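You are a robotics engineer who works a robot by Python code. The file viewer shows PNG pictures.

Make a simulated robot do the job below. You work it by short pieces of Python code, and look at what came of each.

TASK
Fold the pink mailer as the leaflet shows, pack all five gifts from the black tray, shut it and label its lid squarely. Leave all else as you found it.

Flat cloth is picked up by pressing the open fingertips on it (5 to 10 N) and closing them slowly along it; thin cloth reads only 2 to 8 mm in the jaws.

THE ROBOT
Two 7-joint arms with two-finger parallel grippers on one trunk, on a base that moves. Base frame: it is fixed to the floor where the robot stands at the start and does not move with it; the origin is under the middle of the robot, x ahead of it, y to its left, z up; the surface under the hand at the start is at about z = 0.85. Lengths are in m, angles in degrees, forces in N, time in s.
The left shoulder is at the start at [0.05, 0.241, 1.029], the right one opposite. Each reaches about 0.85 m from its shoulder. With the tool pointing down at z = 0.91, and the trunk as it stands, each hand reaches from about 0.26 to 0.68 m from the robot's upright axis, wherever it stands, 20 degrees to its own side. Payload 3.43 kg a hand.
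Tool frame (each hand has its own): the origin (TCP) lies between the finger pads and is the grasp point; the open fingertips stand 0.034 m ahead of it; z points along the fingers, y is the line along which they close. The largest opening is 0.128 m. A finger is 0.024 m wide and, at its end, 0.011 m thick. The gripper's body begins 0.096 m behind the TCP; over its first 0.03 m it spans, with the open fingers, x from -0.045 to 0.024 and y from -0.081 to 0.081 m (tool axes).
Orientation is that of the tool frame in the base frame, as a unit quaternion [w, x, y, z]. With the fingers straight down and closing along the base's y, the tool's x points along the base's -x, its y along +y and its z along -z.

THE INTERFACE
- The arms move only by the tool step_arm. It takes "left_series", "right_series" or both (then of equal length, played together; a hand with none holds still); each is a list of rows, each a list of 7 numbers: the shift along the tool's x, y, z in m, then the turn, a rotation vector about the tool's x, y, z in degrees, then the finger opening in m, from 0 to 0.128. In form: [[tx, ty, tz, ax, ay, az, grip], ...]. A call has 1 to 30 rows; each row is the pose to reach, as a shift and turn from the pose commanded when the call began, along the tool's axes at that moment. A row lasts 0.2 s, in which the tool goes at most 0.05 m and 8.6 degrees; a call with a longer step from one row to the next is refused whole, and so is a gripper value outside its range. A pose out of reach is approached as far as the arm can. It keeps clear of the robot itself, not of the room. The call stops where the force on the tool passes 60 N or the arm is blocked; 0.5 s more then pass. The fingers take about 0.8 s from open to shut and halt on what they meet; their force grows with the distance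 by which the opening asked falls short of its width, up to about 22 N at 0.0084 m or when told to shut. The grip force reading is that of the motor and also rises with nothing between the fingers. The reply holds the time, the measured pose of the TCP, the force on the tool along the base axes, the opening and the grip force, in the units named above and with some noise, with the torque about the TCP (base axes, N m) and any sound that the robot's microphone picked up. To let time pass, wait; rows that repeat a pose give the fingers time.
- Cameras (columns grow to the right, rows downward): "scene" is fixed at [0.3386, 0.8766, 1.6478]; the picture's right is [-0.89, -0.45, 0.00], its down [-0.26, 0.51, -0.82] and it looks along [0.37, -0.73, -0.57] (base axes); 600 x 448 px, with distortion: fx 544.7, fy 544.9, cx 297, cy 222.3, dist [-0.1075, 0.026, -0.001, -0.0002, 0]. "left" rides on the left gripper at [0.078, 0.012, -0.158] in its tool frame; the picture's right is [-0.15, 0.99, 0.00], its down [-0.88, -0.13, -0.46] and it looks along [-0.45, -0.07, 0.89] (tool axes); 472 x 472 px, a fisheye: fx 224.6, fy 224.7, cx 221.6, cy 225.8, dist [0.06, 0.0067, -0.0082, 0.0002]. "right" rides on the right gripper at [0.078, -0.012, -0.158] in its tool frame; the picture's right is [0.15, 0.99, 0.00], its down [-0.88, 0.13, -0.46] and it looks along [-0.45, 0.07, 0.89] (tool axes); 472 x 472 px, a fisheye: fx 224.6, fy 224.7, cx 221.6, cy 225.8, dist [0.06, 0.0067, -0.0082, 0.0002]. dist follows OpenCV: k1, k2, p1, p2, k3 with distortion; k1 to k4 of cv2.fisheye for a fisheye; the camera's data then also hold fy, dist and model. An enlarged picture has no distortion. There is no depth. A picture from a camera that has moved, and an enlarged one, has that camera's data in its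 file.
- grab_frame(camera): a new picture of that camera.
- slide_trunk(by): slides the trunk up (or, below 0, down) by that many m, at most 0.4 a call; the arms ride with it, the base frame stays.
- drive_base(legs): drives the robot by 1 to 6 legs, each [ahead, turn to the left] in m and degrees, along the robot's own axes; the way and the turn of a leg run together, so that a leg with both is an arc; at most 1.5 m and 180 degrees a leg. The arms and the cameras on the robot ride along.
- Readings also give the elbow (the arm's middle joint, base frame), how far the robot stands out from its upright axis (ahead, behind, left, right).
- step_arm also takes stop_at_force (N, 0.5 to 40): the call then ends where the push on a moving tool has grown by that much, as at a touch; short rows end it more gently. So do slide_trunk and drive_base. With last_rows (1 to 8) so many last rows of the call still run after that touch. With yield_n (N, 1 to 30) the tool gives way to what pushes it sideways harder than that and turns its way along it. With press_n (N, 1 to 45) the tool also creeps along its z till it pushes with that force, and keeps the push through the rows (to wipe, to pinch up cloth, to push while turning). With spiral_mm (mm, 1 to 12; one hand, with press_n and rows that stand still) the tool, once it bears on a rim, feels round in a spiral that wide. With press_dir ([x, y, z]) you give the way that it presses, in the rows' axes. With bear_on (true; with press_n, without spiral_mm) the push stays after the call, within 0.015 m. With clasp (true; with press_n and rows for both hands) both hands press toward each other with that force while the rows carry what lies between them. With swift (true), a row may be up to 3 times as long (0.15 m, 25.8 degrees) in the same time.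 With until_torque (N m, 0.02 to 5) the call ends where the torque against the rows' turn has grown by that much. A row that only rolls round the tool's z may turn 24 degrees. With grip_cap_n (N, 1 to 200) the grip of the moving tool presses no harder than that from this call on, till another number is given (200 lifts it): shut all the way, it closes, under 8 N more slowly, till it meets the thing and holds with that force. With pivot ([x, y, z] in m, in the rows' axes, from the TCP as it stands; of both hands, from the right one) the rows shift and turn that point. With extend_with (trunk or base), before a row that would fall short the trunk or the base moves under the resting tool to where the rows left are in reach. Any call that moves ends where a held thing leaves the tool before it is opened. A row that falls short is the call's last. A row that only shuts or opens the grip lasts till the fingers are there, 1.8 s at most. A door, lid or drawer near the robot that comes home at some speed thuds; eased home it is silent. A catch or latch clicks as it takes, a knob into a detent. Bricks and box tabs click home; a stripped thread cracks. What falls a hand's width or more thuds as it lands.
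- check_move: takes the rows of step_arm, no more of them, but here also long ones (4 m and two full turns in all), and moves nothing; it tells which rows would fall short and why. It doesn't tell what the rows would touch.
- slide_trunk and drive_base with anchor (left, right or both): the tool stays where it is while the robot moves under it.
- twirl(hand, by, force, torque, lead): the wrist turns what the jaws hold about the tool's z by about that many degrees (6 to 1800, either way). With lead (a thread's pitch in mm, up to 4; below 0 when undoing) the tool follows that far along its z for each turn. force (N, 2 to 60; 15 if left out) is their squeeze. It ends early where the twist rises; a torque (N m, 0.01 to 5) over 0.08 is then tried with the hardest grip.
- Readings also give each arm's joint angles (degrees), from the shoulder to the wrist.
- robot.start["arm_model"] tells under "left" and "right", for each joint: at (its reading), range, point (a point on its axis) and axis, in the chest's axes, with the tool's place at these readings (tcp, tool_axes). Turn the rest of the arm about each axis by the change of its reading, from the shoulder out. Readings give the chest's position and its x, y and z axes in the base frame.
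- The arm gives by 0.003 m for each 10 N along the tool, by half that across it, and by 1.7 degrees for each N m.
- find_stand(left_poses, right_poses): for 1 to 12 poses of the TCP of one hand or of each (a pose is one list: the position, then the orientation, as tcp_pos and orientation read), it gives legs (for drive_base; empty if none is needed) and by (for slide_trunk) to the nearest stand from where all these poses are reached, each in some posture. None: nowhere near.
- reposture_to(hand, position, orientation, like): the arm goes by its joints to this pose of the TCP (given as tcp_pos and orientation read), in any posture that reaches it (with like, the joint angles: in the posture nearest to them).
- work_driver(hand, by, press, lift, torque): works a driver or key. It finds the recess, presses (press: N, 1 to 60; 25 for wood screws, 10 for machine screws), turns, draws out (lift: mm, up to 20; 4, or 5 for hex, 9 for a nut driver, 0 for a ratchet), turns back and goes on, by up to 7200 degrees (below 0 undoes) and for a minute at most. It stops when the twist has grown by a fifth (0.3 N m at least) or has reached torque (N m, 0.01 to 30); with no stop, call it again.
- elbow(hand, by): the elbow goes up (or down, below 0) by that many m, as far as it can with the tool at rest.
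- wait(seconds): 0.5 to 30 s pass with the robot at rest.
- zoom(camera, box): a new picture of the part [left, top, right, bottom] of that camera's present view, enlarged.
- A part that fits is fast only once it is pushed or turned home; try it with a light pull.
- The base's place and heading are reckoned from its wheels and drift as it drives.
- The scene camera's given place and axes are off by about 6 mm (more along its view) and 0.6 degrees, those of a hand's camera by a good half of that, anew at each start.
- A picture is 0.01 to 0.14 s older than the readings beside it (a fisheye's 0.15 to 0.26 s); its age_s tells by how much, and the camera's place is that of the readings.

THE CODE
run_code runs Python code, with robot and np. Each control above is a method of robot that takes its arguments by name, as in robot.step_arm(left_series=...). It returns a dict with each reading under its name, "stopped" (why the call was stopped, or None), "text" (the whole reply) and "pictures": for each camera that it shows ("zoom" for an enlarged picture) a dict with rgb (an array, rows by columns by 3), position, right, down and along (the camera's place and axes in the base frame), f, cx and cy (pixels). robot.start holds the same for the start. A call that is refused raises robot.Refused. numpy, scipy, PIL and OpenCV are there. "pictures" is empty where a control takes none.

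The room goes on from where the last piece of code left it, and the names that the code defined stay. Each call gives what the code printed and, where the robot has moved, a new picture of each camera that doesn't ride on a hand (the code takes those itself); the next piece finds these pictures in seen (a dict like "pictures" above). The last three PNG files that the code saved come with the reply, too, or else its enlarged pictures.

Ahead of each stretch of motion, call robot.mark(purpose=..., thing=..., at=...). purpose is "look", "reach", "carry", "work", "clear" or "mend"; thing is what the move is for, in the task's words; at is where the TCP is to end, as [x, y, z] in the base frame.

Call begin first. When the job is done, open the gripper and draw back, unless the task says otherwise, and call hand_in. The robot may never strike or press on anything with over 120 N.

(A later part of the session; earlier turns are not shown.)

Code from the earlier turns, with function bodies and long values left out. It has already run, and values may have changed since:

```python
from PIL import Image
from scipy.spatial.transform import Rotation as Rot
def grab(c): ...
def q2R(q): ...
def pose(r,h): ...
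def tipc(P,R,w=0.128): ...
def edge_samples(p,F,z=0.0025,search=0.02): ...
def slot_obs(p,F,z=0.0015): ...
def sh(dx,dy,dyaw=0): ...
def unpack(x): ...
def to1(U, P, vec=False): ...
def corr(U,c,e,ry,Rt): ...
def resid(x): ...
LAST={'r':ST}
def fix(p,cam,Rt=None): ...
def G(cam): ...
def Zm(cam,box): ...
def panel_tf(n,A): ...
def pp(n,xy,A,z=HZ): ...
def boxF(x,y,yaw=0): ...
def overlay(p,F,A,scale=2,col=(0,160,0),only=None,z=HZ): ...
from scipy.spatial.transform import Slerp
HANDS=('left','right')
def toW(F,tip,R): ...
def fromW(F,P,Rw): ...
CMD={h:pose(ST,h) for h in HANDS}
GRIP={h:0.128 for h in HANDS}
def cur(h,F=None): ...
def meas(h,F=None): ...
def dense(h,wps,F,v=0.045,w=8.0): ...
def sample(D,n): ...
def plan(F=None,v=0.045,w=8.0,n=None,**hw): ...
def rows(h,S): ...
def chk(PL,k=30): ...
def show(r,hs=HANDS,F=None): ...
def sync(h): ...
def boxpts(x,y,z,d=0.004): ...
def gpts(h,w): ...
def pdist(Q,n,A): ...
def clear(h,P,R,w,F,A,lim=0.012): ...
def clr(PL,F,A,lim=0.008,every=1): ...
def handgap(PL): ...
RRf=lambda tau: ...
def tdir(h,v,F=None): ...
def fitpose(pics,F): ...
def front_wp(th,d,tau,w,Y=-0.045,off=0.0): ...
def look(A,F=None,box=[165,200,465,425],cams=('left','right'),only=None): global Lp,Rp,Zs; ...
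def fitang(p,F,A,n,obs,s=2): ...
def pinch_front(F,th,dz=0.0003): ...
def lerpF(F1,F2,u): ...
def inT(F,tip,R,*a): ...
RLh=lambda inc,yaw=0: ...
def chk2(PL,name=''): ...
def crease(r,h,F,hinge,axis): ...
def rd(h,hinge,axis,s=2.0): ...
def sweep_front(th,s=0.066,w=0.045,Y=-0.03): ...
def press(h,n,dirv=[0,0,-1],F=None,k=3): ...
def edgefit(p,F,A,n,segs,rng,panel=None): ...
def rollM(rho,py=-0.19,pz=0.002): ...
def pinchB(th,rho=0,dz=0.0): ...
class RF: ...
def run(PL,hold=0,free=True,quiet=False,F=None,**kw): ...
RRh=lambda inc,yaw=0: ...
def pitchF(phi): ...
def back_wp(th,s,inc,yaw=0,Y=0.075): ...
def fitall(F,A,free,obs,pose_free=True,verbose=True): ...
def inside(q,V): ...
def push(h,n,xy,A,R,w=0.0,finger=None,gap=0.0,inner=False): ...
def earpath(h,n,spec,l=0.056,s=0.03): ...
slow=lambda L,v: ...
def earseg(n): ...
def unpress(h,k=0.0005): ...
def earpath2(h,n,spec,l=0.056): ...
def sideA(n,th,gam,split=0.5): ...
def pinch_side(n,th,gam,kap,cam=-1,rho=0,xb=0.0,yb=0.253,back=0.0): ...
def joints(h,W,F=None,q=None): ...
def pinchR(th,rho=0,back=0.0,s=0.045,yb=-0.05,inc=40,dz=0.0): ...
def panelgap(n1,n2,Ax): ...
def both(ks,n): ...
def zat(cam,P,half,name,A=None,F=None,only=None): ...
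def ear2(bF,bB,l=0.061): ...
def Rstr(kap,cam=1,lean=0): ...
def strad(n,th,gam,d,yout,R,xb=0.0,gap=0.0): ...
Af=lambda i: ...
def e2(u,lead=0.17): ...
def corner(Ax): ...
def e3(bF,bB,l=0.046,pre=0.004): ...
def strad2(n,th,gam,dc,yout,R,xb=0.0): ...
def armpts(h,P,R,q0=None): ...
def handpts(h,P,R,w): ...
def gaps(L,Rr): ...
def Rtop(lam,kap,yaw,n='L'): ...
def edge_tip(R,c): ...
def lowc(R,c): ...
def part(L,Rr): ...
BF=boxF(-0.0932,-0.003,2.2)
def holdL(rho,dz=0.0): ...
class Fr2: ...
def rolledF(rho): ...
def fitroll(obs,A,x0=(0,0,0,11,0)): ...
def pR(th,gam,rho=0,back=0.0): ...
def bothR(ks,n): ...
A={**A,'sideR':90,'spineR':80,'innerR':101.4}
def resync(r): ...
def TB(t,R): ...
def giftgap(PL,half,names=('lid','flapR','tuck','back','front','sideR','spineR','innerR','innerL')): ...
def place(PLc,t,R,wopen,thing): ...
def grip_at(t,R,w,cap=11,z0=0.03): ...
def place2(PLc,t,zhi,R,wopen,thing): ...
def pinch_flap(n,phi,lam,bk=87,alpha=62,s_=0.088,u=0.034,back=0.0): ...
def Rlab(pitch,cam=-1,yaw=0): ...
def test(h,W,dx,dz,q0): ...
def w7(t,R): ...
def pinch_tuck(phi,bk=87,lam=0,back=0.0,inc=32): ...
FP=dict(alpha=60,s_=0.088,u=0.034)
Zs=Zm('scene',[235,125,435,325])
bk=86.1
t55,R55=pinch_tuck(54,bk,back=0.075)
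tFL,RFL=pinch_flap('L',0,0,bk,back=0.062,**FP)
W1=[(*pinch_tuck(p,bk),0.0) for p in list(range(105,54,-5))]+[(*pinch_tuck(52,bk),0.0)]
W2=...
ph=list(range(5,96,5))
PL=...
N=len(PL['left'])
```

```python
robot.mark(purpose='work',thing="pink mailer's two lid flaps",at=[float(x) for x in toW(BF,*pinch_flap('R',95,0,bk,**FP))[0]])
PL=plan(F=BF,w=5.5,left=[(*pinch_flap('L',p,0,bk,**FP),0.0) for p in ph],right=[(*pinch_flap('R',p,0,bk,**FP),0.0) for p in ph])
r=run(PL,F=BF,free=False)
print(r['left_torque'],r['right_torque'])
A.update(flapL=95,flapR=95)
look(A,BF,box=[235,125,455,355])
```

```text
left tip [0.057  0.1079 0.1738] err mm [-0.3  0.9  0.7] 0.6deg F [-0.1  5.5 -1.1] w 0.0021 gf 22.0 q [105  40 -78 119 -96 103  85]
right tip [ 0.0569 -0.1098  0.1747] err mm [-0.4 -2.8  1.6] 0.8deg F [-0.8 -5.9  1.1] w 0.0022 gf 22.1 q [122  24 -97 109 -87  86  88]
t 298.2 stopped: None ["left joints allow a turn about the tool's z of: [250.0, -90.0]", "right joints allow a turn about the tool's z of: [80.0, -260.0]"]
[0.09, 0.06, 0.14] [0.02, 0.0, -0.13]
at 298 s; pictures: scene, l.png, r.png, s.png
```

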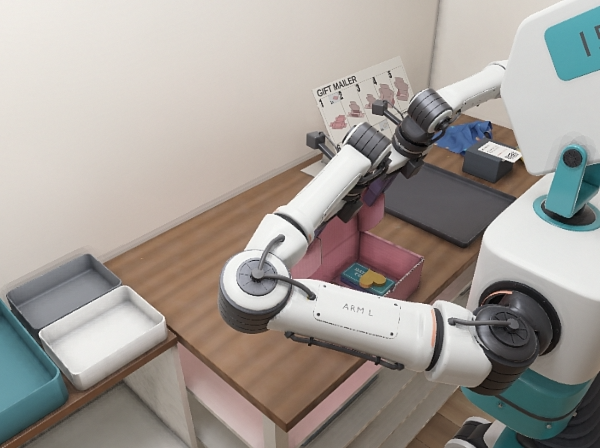

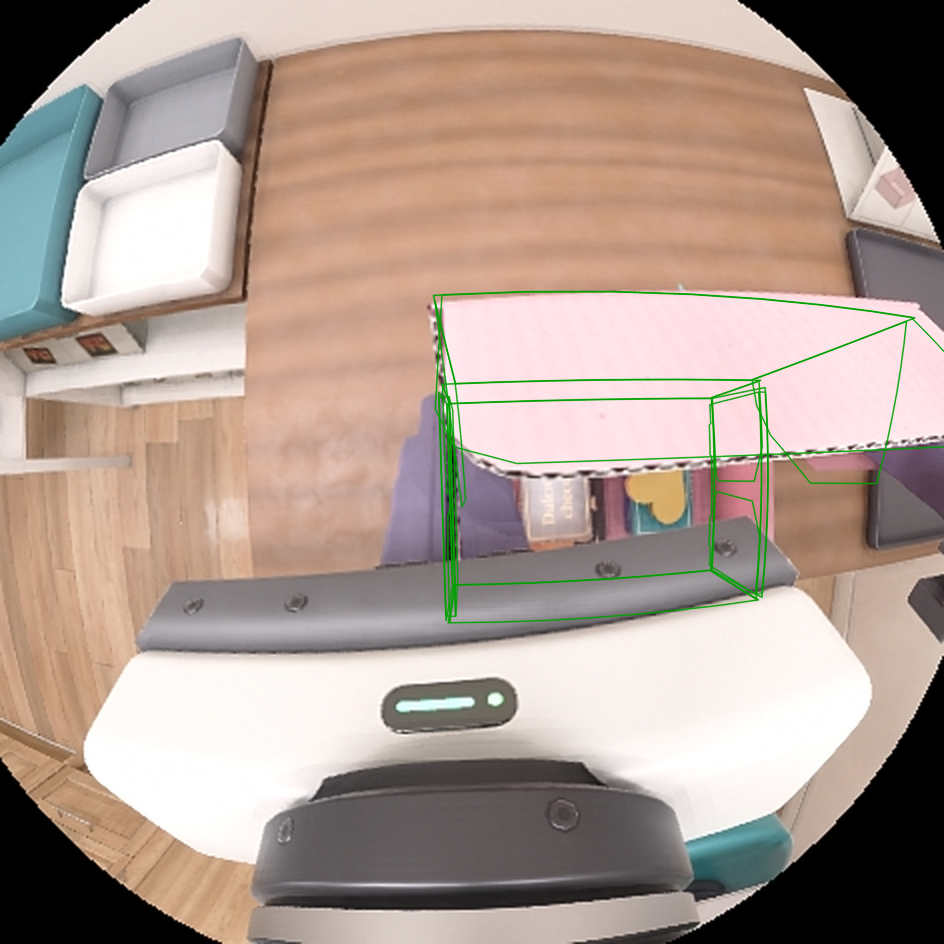

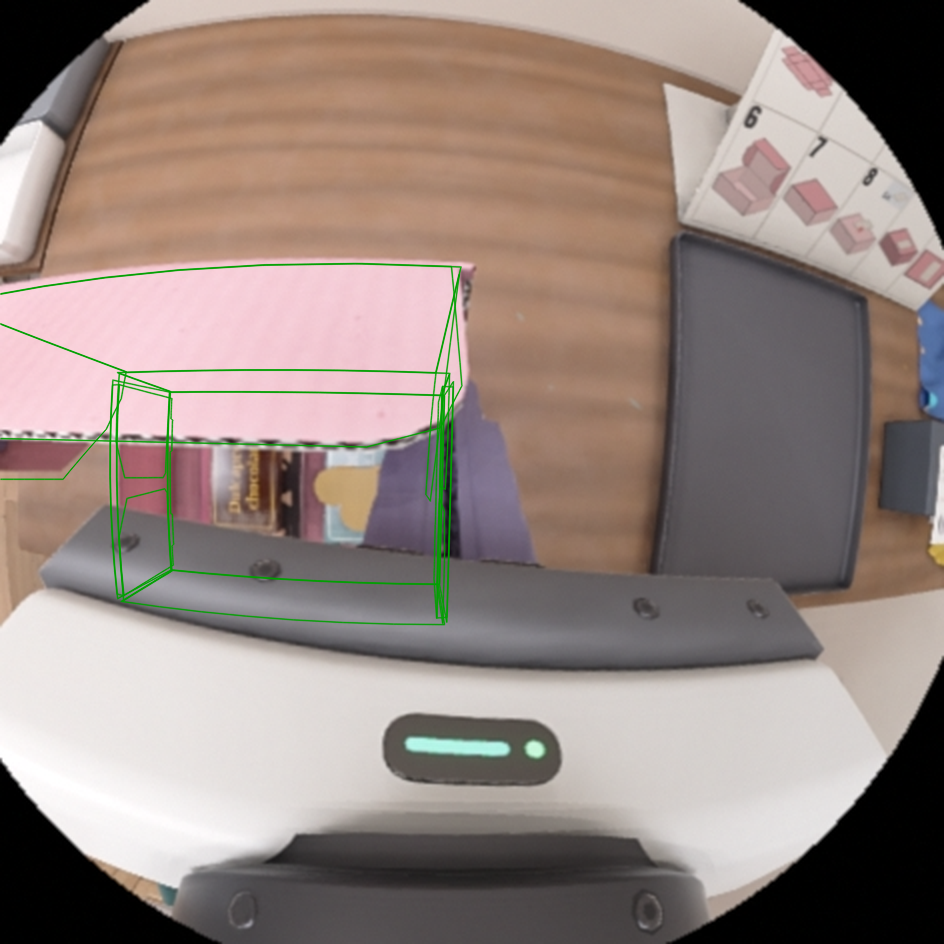

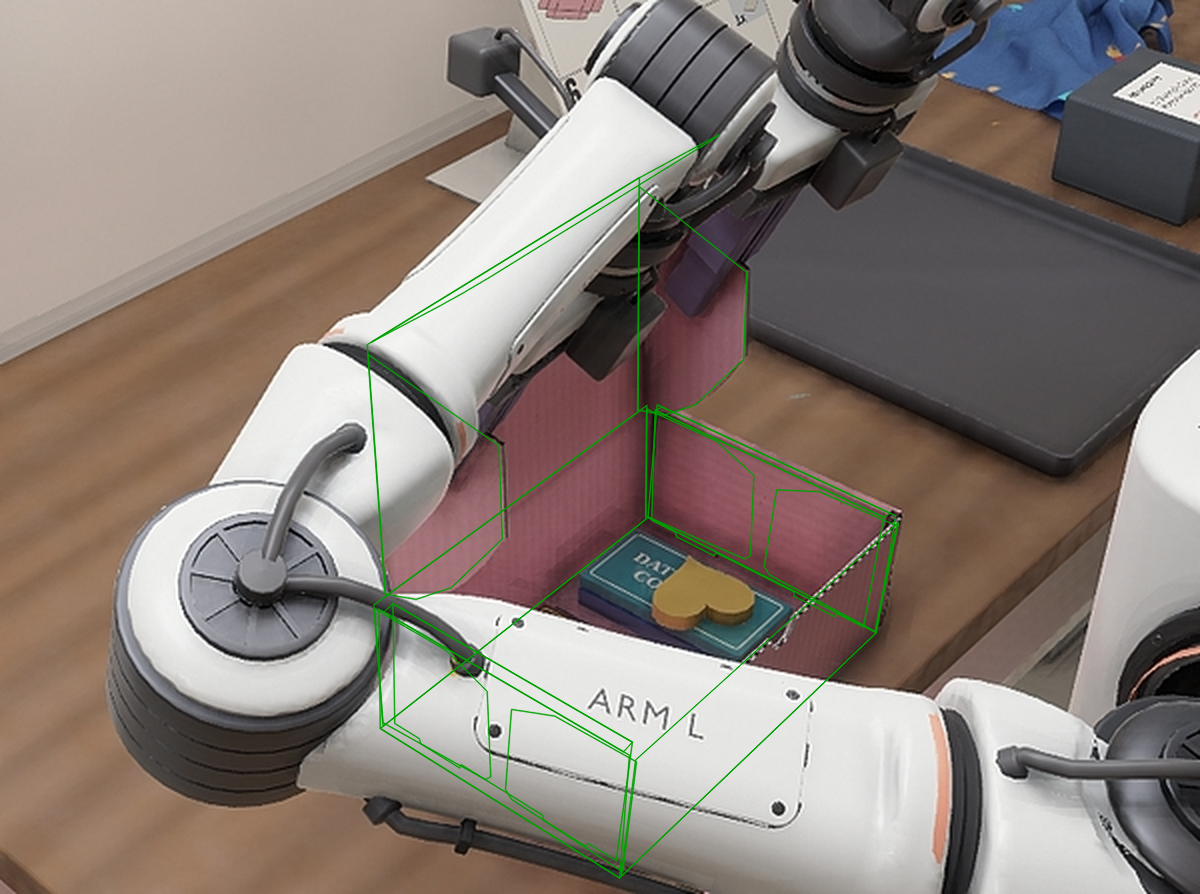

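```python
r=LAST['r']
print(r['text'][:1500])
qL=np.array(r['left_joint angles']);qR=np.array(r['right_joint angles'])
for dx,dz in [(-0.12,0),(-0.15,0),(-0.18,0),(-0.21,0),(-0.15,-0.06),(-0.18,-0.06),(-0.18,0.05)]:
    print(dx,dz)
    print('  L',test('left',[pinch_flap('L',95,l,88,**FP) for l in (0,10,20,30,38,42)]+[pinch_flap('L',95,38,88,back=0.056,**FP)],dx,dz,qL))
    print('  R',test('right',[pinch_flap('R',95,l,88,**FP) for l in (0,10,20,30,38,42)]+[pinch_flap('R',95,42,88,back=0.056,**FP)],dx,dz,qR))
print([(j['range']) for j in robot.start['arm_model']['left']['joints']] if 'joints' in robot.start['arm_model']['left'] else robot.start['arm_model']['left'])
```

```text
clock: 298.2
left_tcp_pos: [0.699, 0.1505, 1.0564]
left_orientation: [0.013, 0.971, -0.069, 0.228]
left_force: [1.2, 5.4, -1.1]
left_torque: [0.09, 0.06, 0.14]
left_width: 0.0021
left_finger_force: 22.0
left_joint angles: [105.0, 39.8, -77.5, 119.0, -95.8, 102.6, 84.8]
left_elbow: [0.6221, 0.4518, 1.1937]
right_tcp_pos: [0.6485, -0.0579, 1.0573]
right_orientation: [0.041, 0.96, -0.163, 0.224]
right_force: [-2.2, -5.5, 1.1]
right_torque: [0.02, 0.0, -0.13]
right_width: 0.0022
right_finger_force: 22.1
right_joint angles: [122.0, 23.6, -97.0, 109.3, -86.7, 85.6, 88.0]
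right_elbow: [0.4177, -0.2925, 1.2769]
left joints allow a turn about the tool's z of: [250.0, -90.0]
right joints allow a turn about the tool's z of: [80.0, -260.0]
trunk travel left (down, up): [-0.293, 0.108]
robot x, y, heading: [0.2238, 0.1271, -16.2]
stands out: [0.484, 0.28, 0.489, 0.404]
chest position: [0.2261, 0.1249, 1.1228]
chest axes: [[0.9611, -0.2762, 0.0], [0.2762, 0.9611, -0.0002], [0.0001, 0.0002, 1.0]]
-0.12 0
  L 96/-94/84 111/-107/82 123/-121/83 132/-138/87 137/-153/93 138/-160/96 144/-141/97!
  R 86/-92/81 101/-104/79 114/-119/80 123/-134/84 127/-146/90 129/-151/93 137/-142/99
-0.15 0
  L 88/-95/83 104/-107/80 117/-122/80 126/-139/84 131/-154/88 133/-161/91 141/-146/95
  R 78/-92/80 94/-105/77 108/-119/77 117/-135/81 122/-148/86 123/-154/89 133/-146/95
-0.18 0
  L 80/-95/81 97/-108/78 110/-123/78 120/-140/80 125/-155/84 127/-161/86 135/-148/91
  R 68/-93/80 87/-105/76 101/-120/75 111/-136/78 116/-149/82 118/-155/84 128/-149/92
-0.21 0
  L 70/-96/80 89/-108/76 103/-123/75 114/-140/77 119/-155/80 121/-162/82 129/-150/87
  R 58/-94/79 79/-105/74 94/-120/72 105/-136/74 110/-150/78 112/-156/80 122/-151/87
-0.15 -0.06
  L 82/-89/86 99/-100/83 113/-113/82 124/-129/84 131/-143/87 133/-150/90 139/-134/93
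  R 71/-87/84 89/-98/80 104/-111/79 115/-126/81 122/-139/85 124/-145/87 133/-137/93
-0.18 -0.06
  L 73/-90/85 92/-101/81 107/-114/79 118/-130/81 125/-144/84 128/-151/86 134/-137/90
  R 61/-88/84 82/-99/78 97/-112/76 109/-127/78 116/-140/81 119/-147/83 128/-140/89
-0.18 0.05
  L 83/-101/79 99/-114/76 111/-130/76 120/-148/80 124/-163/84 124/-164/83 134/-158/92
  R 72/-98/77 90/-111/73 102/-127/74 111/-144/78 115/-156/82 115/-161/85 126/-156/93
{'at': [119.85, 29.59, -88.14, 66.13, -71.63, 115.16, -138.79], 'range': [[-66.0, 170.0], [-23.0, 147.0], [-147.0, 147.0], [2.0, 144.0], [-164.0, 164.0], [-115.0, 115.0], [-172.0, 172.0]], 'point': [[0.05, 0.1767, 0.0], [0.05, 0.2411, 0.0], [0.1201, 0.2871, 0.0403], [0.292, 0.3768, 0.1397], [0.368, 0.3358, 0.1862], [0.5071, 0.2144, 0.273], [0.5071, 0.2144, 0.218]], 'axis': [[0.0, -1.0, 0.0], [-0.4977, 0.0, 0.8673], [-0.7542, -0.4938, -0.4328], [0.5114, -0.0282, -0.8589], [-0.6819, 0.595, -0.4255], [0.6575, 0.7534, -0.0002], [-0.0001, 0.0004, 1.0]], 'slides': [False, False, False, False, False, False, False], 'tcp': [0.5071, 0.2143, 0.037], 'tool_axes': [[-1.0, -0.0017, -0.0001], [-0.0017, 1.0, -0.0004], [0.0001, -0.0004, -1.0]]}
at 298 s; pictures: none, as the robot has not moved
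```

```python
def AA(lam,phi=52,fl=89,b=88): return dict(A,back=b,lid=lam,tuck=phi,flapL=fl,flapR=fl)
def onlid(lam,R,s=0.125,y=0.045,gap=0.0,b=88): return push('left','lid',[0.1615+s,y],AA(lam,b=b),R,0.0,gap=gap)
def ontuck(lam,phi,R,u=0.05,y=-0.055,gap=0.0,b=88): return push('right','tuck',[0.3135+u,y],AA(lam,phi,b=b),R,0.0,gap=gap)
for RL in [RLh(50,20),RLh(50,0),RLh(55,35),RLh(60,20)]:
    W=[onlid(l,RL) for l in (40,50,60,70,80,92)]
    print('L',test('left',W,-0.17,0,[110,50,-90,110,-90,90,0]))
    for l,w_ in zip((40,60,92),(W[0],W[2],W[5])):
        print('   ',l,np.round(w_[0],3),clear('left',*toW(BF,w_[0],w_[1]),0.0,BF,AA(l),0.015))
seq=[(44,52),(48,70),(53,90),(58,105),(62,107),(66,104),(70,100)]
for RR in [RRh(35,-20),RRh(35,-45),RRh(25,-45),RRh(45,-60)]:
    W=[ontuck(l,p,RR,u=0.05 if l<60 else 0.05-(l-58)*0.0012) for l,p in seq]
    print('R',test('right',W,-0.17,0,[110,30,-90,110,-90,90,0]))
    for (l,p),w_ in zip(seq,W):
        print('   ',l,p,np.round(w_[0],3),clear('right',*toW(BF,w_[0],w_[1]),0.0,BF,AA(l,p),0.015))
```

```text
L 78/-68/71 85/-69/69 90/-71/67 95/-74/65 98/-76/63 100/-79/61
    40 [0.019 0.045 0.192] ['f+-lid -0', 'f+-tuck 6', 'f--lid 8']
    60 [-0.016  0.045  0.162] ['f+-lid 0', 'f+-tuck 13', 'f--lid 5']
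    92 [-0.043  0.045  0.092] ['f+-lid 0', 'f+-tuck 12', 'f--lid 0']
L 57/-54/83 66/-54/79 73/-56/77 78/-58/75 81/-60/72 84/-63/70
    40 [0.017 0.045 0.191] ['f+-lid -0', 'f+-tuck 12', 'f--lid 9']
    60 [-0.016  0.045  0.161] ['f+-lid 0', 'f--lid 6']
    92 [-0.043  0.045  0.092] ['f+-lid 0', 'f+-tuck 15', 'f--lid 0']
L 85/-79/71 91/-80/69 97/-82/68 101/-85/66 104/-88/65 107/-92/63
    40 [0.019 0.045 0.192] ['f+-lid 0', 'f+-tuck 6', 'f--lid 7', 'f--tuck 15']
    60 [-0.016  0.045  0.162] ['f+-lid 0', 'f+-tuck 11', 'f--lid 5']
    92 [-0.043  0.045  0.091] ['f+-lid -0', 'f+-tuck 11', 'f--lid -0']
L 71/-68/78 78/-69/76 84/-71/74 89/-73/72 93/-76/71 96/-79/69
    40 [0.018 0.045 0.191] ['f+-lid 0', 'f+-tuck 9', 'f--lid 8']
    60 [-0.016  0.045  0.161] ['f+-lid 0', 'f+-tuck 13', 'f--lid 5']
    92 [-0.043  0.045  0.09 ] ['f+-lid 0', 'f+-tuck 12', 'f--lid 0']
R 104/-72/54 107/-75/52 108/-78/49 107/-79/48 106/-80/47 107/-80/47 108/-81/46
    44 52 [-0.07  -0.055  0.204] ['f+-tuck -0', 'f--tuck 1']
    48 70 [-0.078 -0.055  0.179] ['f+-tuck 0', 'f--tuck 5']
    53 90 [-0.078 -0.055  0.149] ['f+-tuck -0', 'f--tuck 8']
    58 105 [-0.071 -0.055  0.125] ['f+-tuck 0', 'f--tuck 10']
    62 107 [-0.071 -0.055  0.118] ['f+-tuck 0', 'f--tuck 10']
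    66 104 [-0.074 -0.055  0.113] ['f+-lid 13', 'f+-tuck -0', 'f--tuck 10']
    70 100 [-0.077 -0.055  0.108] ['f+-front 14', 'f+-lid 10', 'f+-tuck -0', 'f--front 14', 'f--tuck 10']
R 121/-108/54 124/-113/54 125/-119/53 124/-122/53 124/-124/53 125/-125/53 125/-126/54
    44 52 [-0.07  -0.055  0.204] ['f+-tuck -0', 'f--tuck 1']
    48 70 [-0.077 -0.055  0.177] ['f+-tuck -0', 'f--tuck 3']
    53 90 [-0.075 -0.055  0.146] ['f+-tuck -0', 'f--tuck 6']
    58 105 [-0.069 -0.055  0.124] ['f+-tuck -0', 'f--tuck 7']
    62 107 [-0.071 -0.055  0.118] ['f+-tuck -0', 'f--tuck 8']
    66 104 [-0.074 -0.055  0.113] ['f+-tuck -0', 'f--tuck 8']
    70 100 [-0.077 -0.055  0.108] ['f+-front 14', 'f+-tuck -0', 'f--front 14', 'f--tuck 8']
R 127/-122/49 129/-127/51 129/-132/53 127/-134/53 127/-135/54 128/-135/54 128/-136/55
    44 52 [-0.07  -0.055  0.205] ['f+-tuck 0', 'f--tuck 1']
    48 70 [-0.078 -0.055  0.178] ['f+-tuck 0', 'f--tuck 3']
    53 90 [-0.076 -0.055  0.147] ['f+-tuck -0', 'f--tuck 6']
    58 105 [-0.068 -0.055  0.124] ['f+-tuck -0', 'f--tuck 7']
    62 107 [-0.069 -0.055  0.117] ['f+-tuck 0', 'f--tuck 8']
    66 104 [-0.073 -0.055  0.112] ['f+-tuck -0', 'f--tuck 8']
    70 100 [-0.076 -0.055  0.107] ['f+-front 13', 'f+-tuck 0', 'f--front 13', 'f--tuck 8']
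R 117/-106/68 120/-110/67 121/-116/66 122/-120/65 122/-121/65 123/-122/65 124/-123/66
    44 52 [-0.07  -0.055  0.202] ['f+-tuck -0', 'f--tuck 0']
    48 70 [-0.075 -0.055  0.174] ['f+-tuck -0', 'f--tuck 2']
    53 90 [-0.072 -0.055  0.144] ['f+-tuck 0', 'f--tuck 4']
    58 105 [-0.07  -0.055  0.124] ['f+-tuck -0', 'f--tuck 5']
    62 107 [-0.071 -0.055  0.118] ['f+-tuck -0', 'f--tuck 5']
    66 104 [-0.074 -0.055  0.113] ['f+-tuck -0', 'f--tuck 5']
    70 100 [-0.078 -0.055  0.108] ['f+-tuck -0', 'f--tuck 5']
at 298 s; pictures: none, as the robot has not moved
```

```python
robot.mark(purpose='work',thing="pink mailer's lid",at=[float(x) for x in toW(BF,*pinch_flap('R',95,38,88,**FP))[0]])
before={h:pose(LAST['r'],h) for h in HANDS};CMD0={h:CMD[h] for h in HANDS}
r=robot.drive_base(legs=[[-0.17,0]],anchor='both')
LAST['r']=r
show(r,F=BF)
print(r['robot x, y, heading'],r['trunk travel left (down, up)'])
look(A,BF,box=[235,125,455,355])
```

```text
left tip [0.0535 0.1105 0.175 ] err mm [-3.8  3.5  1.9] 0.8deg F [-0.4  4.8 -2. ] w 0.0021 gf 21.5 q [ 102   26  -81   79 -106   93   58]
right tip [ 0.0549 -0.1074  0.1741] err mm [-2.3 -0.3  0.9] 0.6deg F [-1.2 -4.1 -0.9] w 0.0022 gf 22.5 q [112  12 -99  67 -91  81  59]
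t 302.1 stopped: None []
[0.0575, 0.1758, -15.8] [-0.295, 0.106]
at 302 s; pictures: scene, l.png, r.png, s.png
```

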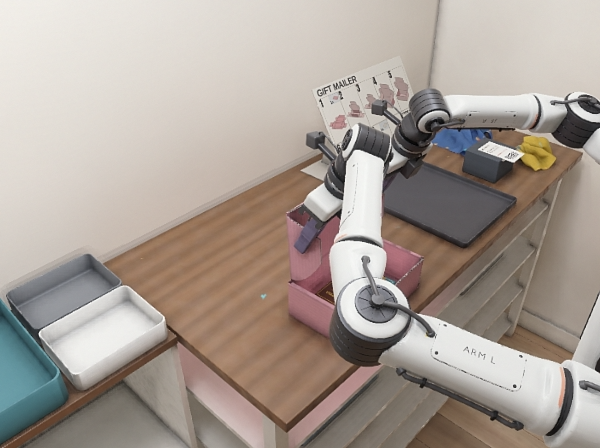

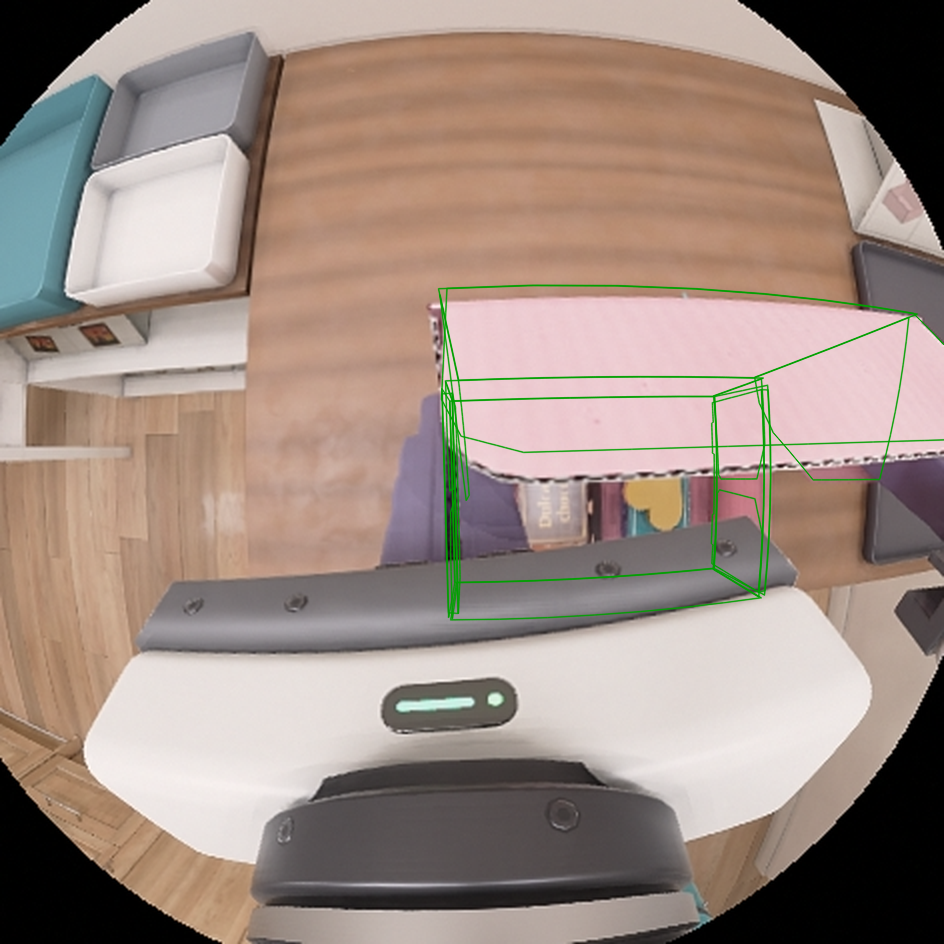

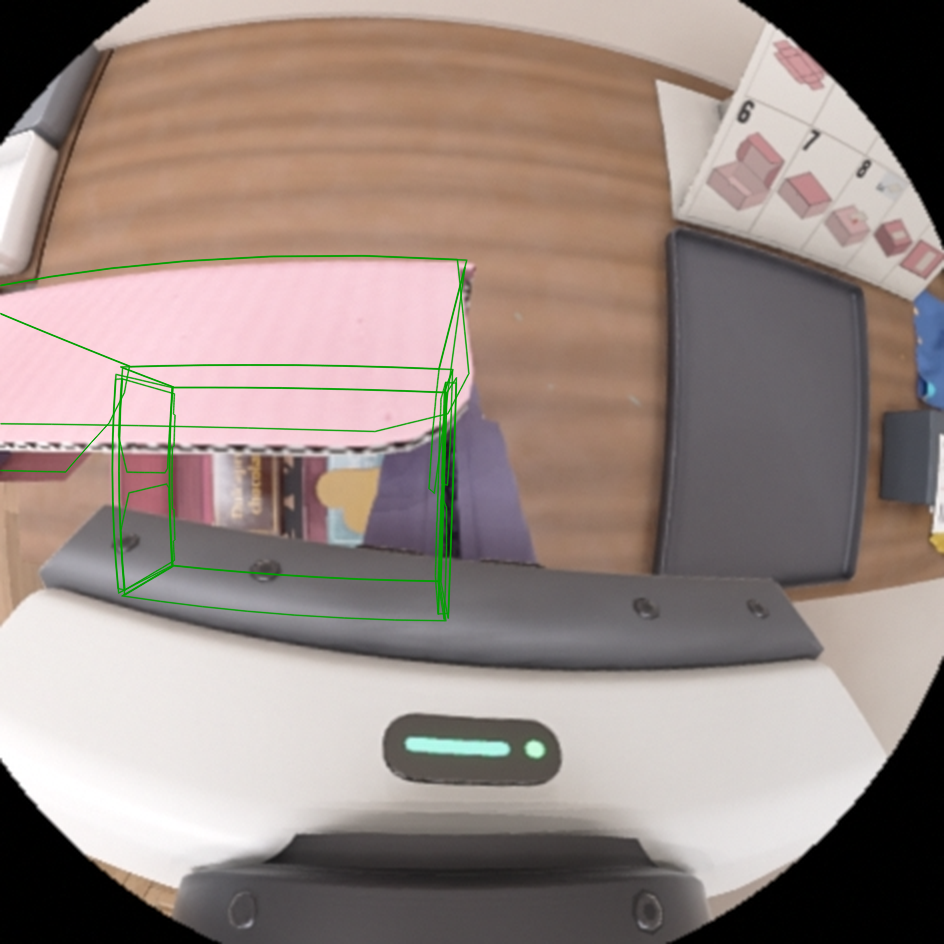

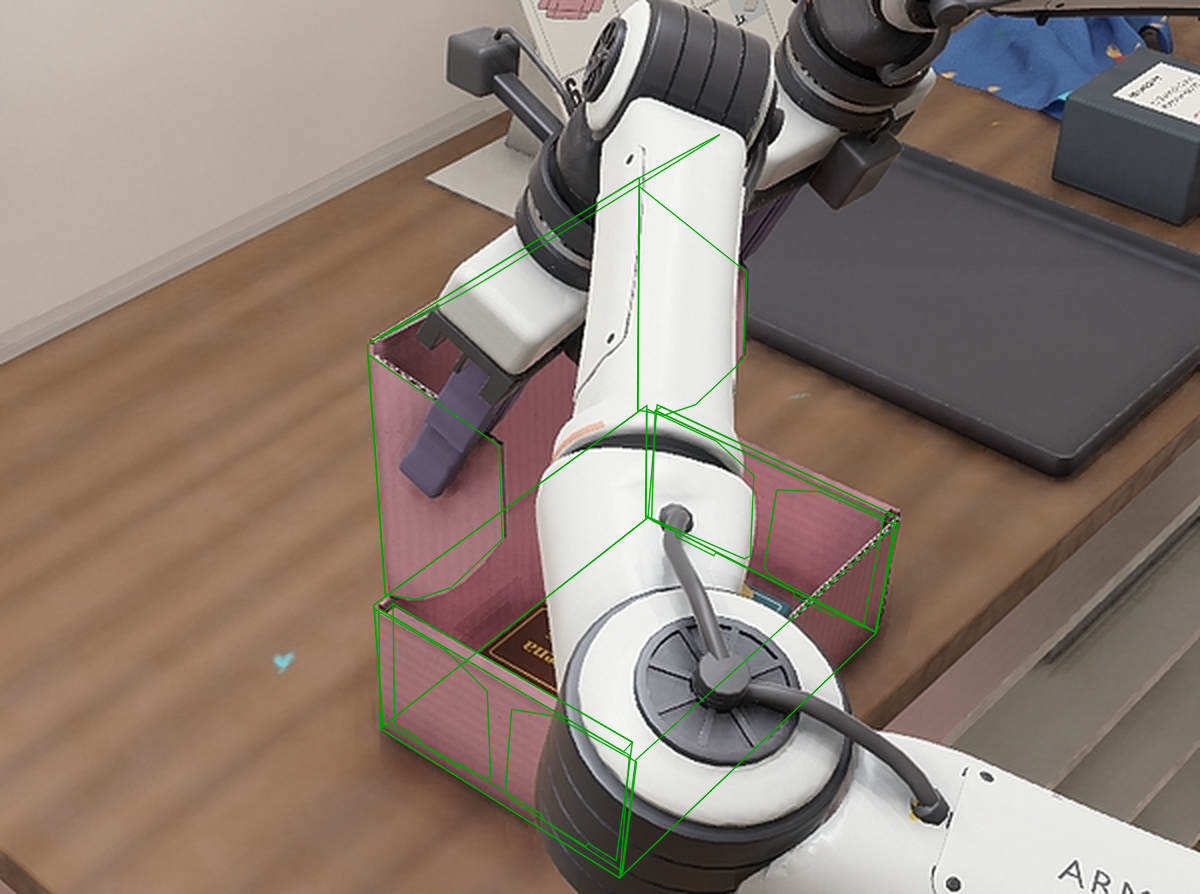

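```python
BFs=BF
BF=boxF(-0.0932-0.0028,-0.003+0.0024,2.6)
def look2(A,box=[255,175,455,365],cams=('left','right'),only=None):
    global Zs
    look(A,BF,box=None,cams=cams,only=only)
    if box: Zs=Zm('scene',box);Image.fromarray(overlay(Zs,BFs,A,only=only)).save('s.png')
for h in HANDS:
    P,R=pose(LAST['r'],h);CMD[h]=(P-0.00035*np.array(LAST['r'][h+'_force']),R)
    print(h,cur(h,BF)[0],pinch_flap(h[0].upper(),95,0,bk,**FP)[0])
def pf(n,lam,b=90,phi=95,back=0.0):
    t,R=pinch_flap(n,phi,lam,b,back=back,**FP);return t+[0,0.0008*(1 if n=='L' else -1),0.0006],R
st=[(0,88.5),(1,90)]+[(l,90) for l in range(5,36,5)]+[(38,90)]
PL=plan(F=BF,w=4.0,left=[(*pf('L',l,b),0.0) for l,b in st],right=[(*pf('R',l,b),0.0) for l,b in st])
chk2(PL)
for h in HANDS: print(h,clear(h,*PL[h][-1],BF,AA(38,52,95,90),0.03))
_=joints('left',[pf('L',l,b) for l,b in st[::3]]);_=joints('right',[pf('R',l,b) for l,b in st[::3]])
```

```text
left [0.0571 0.106  0.1757] [0.0573 0.107  0.1732]
right [ 0.0573 -0.1088  0.1744] [ 0.0573 -0.107   0.1732]
 11 ['every row is in reach']
left ['body-tuck 16', 'f+-lid 21', 'f+-tuck 15', 'f+-flapL -0', 'f--lid 22', 'f--tuck 19', 'f--flapL -0']
right ['body-tuck 16', 'f+-lid 22', 'f+-tuck 19', 'f+-flapR -0', 'f--lid 21', 'f--tuck 15', 'f--flapR -0']
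  q [112  29 -98  84 -96  82  63] err 0.000 0.0 elbow [-0.37  0.33  0.38] wrist [-0.18  0.09  0.41]
  q [ 112   36  -99  103 -111   79   78] err 0.000 0.0 elbow [-0.38  0.36  0.37] wrist [-0.24  0.09  0.37]
  q [ 107   40 -103  121 -135   81   96] err 0.000 0.0 elbow [-0.38  0.37  0.34] wrist [-0.31  0.09  0.3 ]
  q [ 103   39 -111  129 -158   88  110] err 0.000 0.0 elbow [-0.38  0.37  0.32] wrist [-0.35  0.08  0.23]
  q [112  14 -98  73 -94  80  62] err 0.000 0.0 elbow [-0.34 -0.35  0.38] wrist [-0.17 -0.1   0.41]
  q [ 112   20 -100   94 -109   76   79] err 0.000 0.0 elbow [-0.35 -0.38  0.38] wrist [-0.23 -0.1   0.37]
  q [ 110   23 -105  112 -132   78  100] err 0.000 0.0 elbow [-0.35 -0.4   0.37] wrist [-0.3  -0.11  0.3 ]
  q [ 107   21 -114  120 -153   85  117] err 0.000 0.0 elbow [-0.34 -0.39  0.35] wrist [-0.34 -0.11  0.23]
at 302 s; pictures: scene
```

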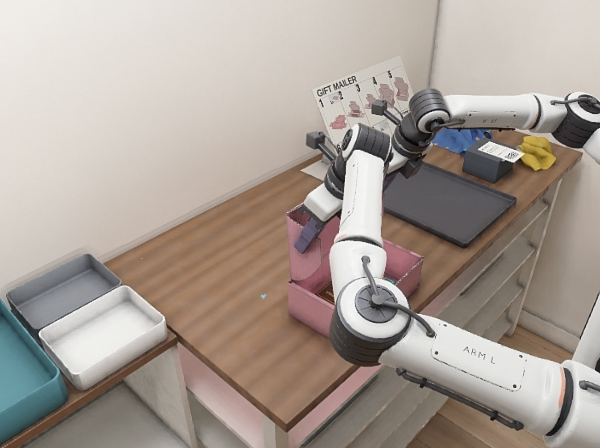

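```python
def pf(n,lam,b=90,phi=95,back=0.0):
    t,R=pinch_flap(n,phi,lam,b,back=back,alpha=60,s_=0.0893,u=0.034);return t+[0,0.0004*(1 if n=='L' else -1)-0.0007,0.0],R
PL=plan(F=BF,w=3.6,left=[(*pf('L',l,b),0.0) for l,b in st],right=[(*pf('R',l,b),0.0) for l,b in st])
r=run(PL,F=BF,free=False)
print(r['left_torque'],r['right_torque'])
A.update(back=90,lid=38,tuck=54)
look2(A)
```

```text
left tip [0.0016 0.107  0.1349] err mm [3.8 0.2 2.1] 0.3deg F [1.8 2.7 3.8] w 0.0021 gf 22.4 q [  90   41  -97  129 -163   91  100]
right tip [-0.0019 -0.1099  0.1322] err mm [ 0.2 -1.7 -0.6] 0.2deg F [ 0.  -5.7  0.7] w 0.0022 gf 21.9 q [ 110   21 -117  121 -152   84  119]
t 304.9 stopped: None ["left joints allow a turn about the tool's z of: [310.0, -70.0]", "right joints allow a turn about the tool's z of: [70.0, -320.0]"]
[0.1, 0.01, 0.18] [-0.08, -0.36, -0.22]
at 305 s; pictures: scene, l.png, r.png, s.png
```

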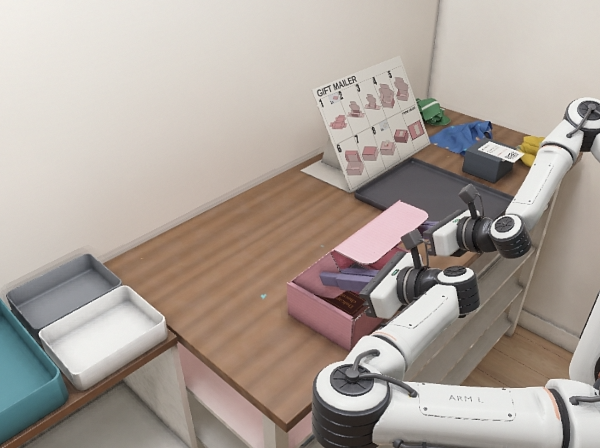

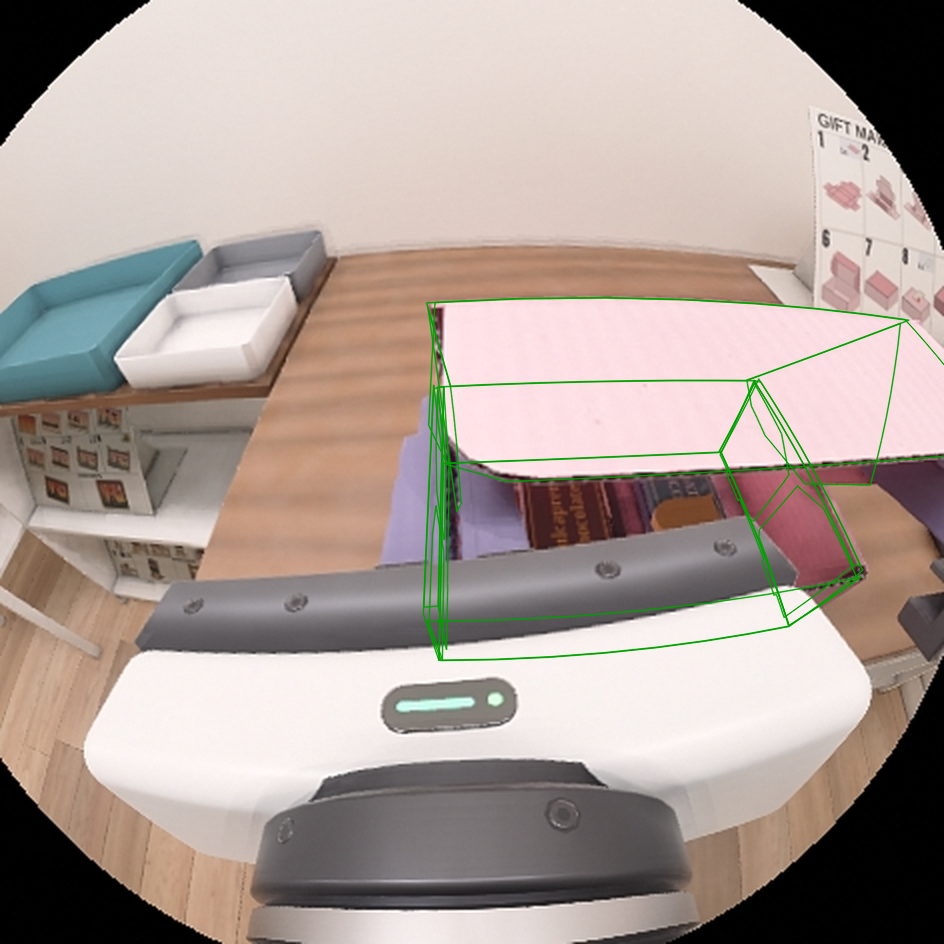

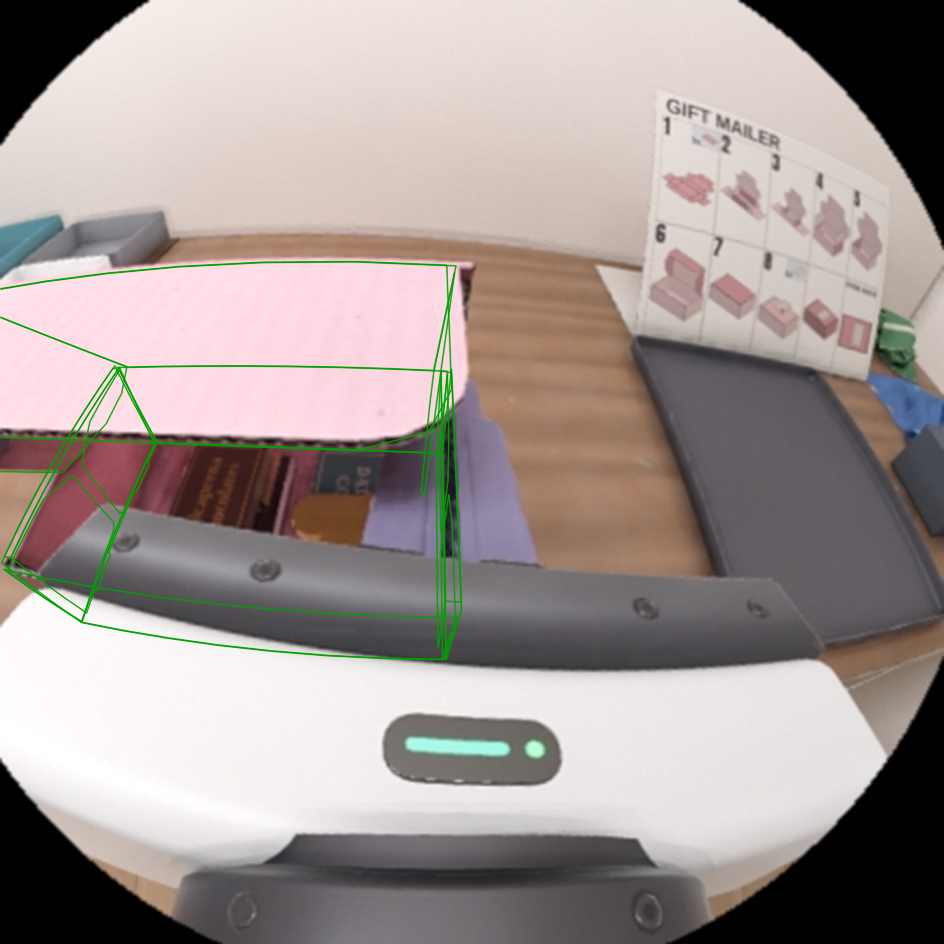

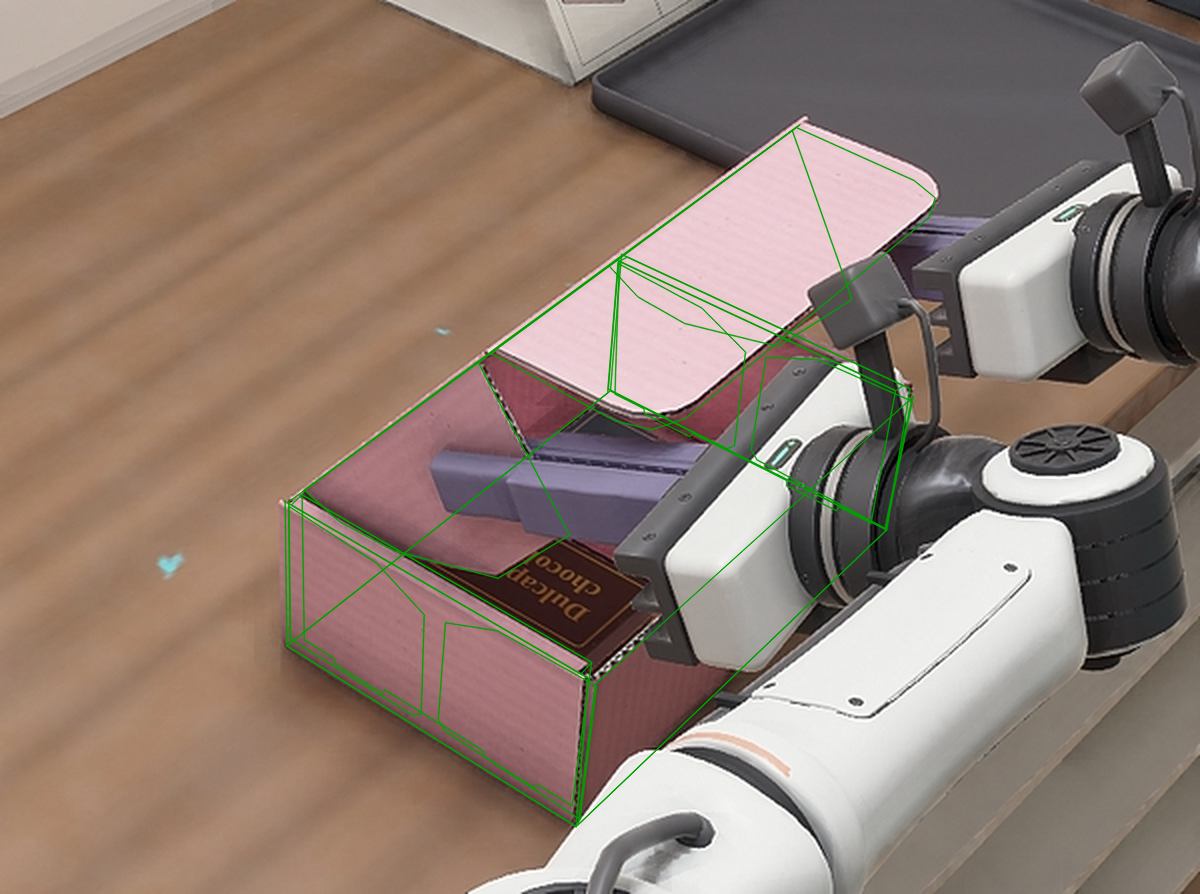

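```python
Z1=Zm('scene',[280,230,380,330]);Image.fromarray(Z1['rgb']).save('a.png')
def AA(lam,phi=54,fl=89,b=90): return dict(A,back=b,lid=lam,tuck=phi,flapL=fl,flapR=fl)
def onlid(lam,R,s=0.125,y=0.045,gap=0.0,b=90): return push('left','lid',[0.1615+s,y],AA(lam,b=b),R,0.0,gap=gap)
def ontuck(lam,phi,R,u=0.05,y=-0.055,gap=0.0,b=90): return push('right','tuck',[0.3135+u,y],AA(lam,phi,b=b),R,0.0,gap=gap)
def mix(R0,R1,f): return Slerp([0,1],Rot.from_matrix([R0,R1]))(f).as_matrix()
RLl=RLh(52,15)
t0,R0=cur('left',BF);print(t0)
tb=t0-0.06*R0[:,2]
WL=[(t0-0.03*R0[:,2]+[0,0.002,0],R0,0.022,0.025),(tb+[0,0.004,0],R0,0.022,0.03),(np.array([-0.06,0.152,0.175]),mix(R0,RLl,0.3),0.01),(np.array([-0.03,0.15,0.222]),mix(R0,RLl,0.65),0.0),(np.array([0.022,0.095,0.222]),RLl,0.0),(*onlid(38,RLl,gap=0.014)[:2],0.0),(*onlid(38,RLl,gap=0.002)[:2],0.0,0.012)]
GRIP['left']=0.022
PL=plan(F=BF,left=WL)
GRIP['left']=0.0
clr(PL,BF,AA(38),0.012);chk2(PL);handgap(PL)
_=joints('left',WL)
```

```text
[-0.0022  0.1067  0.1328]
left 0 ['f--flapL 4']
left 1 ['f--flapL 9']
left 2 ['f+-tuck 11']
left 14 ['f+-lid 2', 'f+-tuck 9', 'f--lid 10']
 15 ['every row is in reach']
hand gap mm [ 47  49  74 105 133 152 168 178 183 176 171 168 162 141 133]
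  q [ 106   38 -113  135 -155   92  113] err 0.000 0.0 elbow [-0.38  0.37  0.34] wrist [-0.38  0.08  0.25]
  q [ 111   37 -114  140 -152   96  117] err 0.000 0.0 elbow [-0.38  0.36  0.36] wrist [-0.41  0.08  0.26]
  q [  86   72  -76  141 -134   64   60] err 0.000 0.0 elbow [-0.51  0.48  0.27] wrist [-0.39  0.21  0.31]
  q [ 94  68 -70 112 -84  63   1] err 0.000 0.0 elbow [-0.49  0.47  0.29] wrist [-0.29  0.28  0.4 ]
  q [104  40 -82  69 -61  80 -40] err 0.000 0.0 elbow [-0.38  0.38  0.33] wrist [-0.13  0.25  0.43]
  q [101  35 -82  70 -64  75 -36] err 0.000 0.0 elbow [-0.37  0.36  0.33] wrist [-0.12  0.2   0.41]
  q [100  37 -82  74 -64  74 -35] err 0.000 0.0 elbow [-0.37  0.36  0.32] wrist [-0.13  0.2   0.41]
at 305 s; pictures: scene, a.png
```

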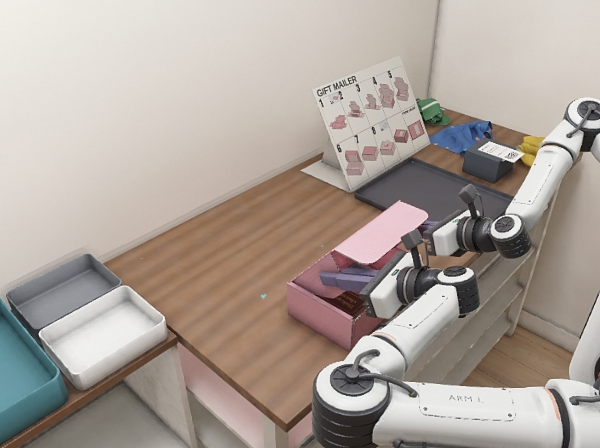

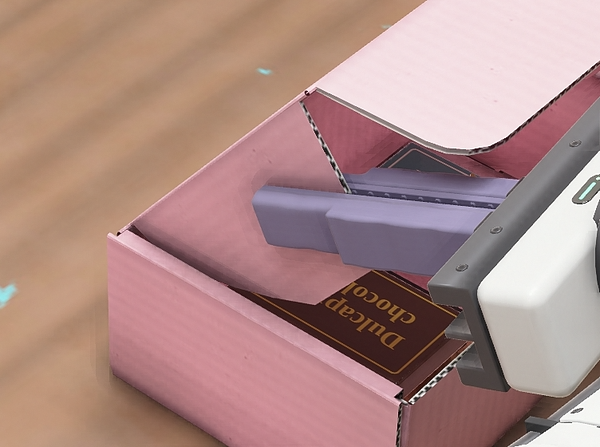

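```python
robot.mark(purpose='clear',thing="pink mailer's left lid flap",at=[float(x) for x in toW(BF,WL[2][0],WL[2][1])[0]])
r=run({'left':[(*CMD['left'],0.024)]},F=BF,free=False)
Z1=Zm('scene',[280,200,430,350]);Image.fromarray(Z1['rgb']).save('a.png')
Lp=G('left');Image.fromarray(overlay(Lp,BF,AA(38))).save('l.png')
```

```text
left tip [-0.0012  0.1065  0.1313] err mm [ 1.  -0.2 -1.4] 0.8deg F [-0.4  1.   0.2] w 0.0242 gf 0.8 q [  90   41  -98  129 -163   90  100]
right tip [-0.0023 -0.1093  0.1336] err mm [-0.1 -1.2  0.9] 0.5deg F [ 2.  -2.3  3.1] w 0.0022 gf 21.7 q [ 110   21 -116  121 -151   84  118]
t 305.9 stopped: None ["left joints allow a turn about the tool's z of: [310.0, -70.0]"]
at 306 s; pictures: scene, a.png, l.png
```

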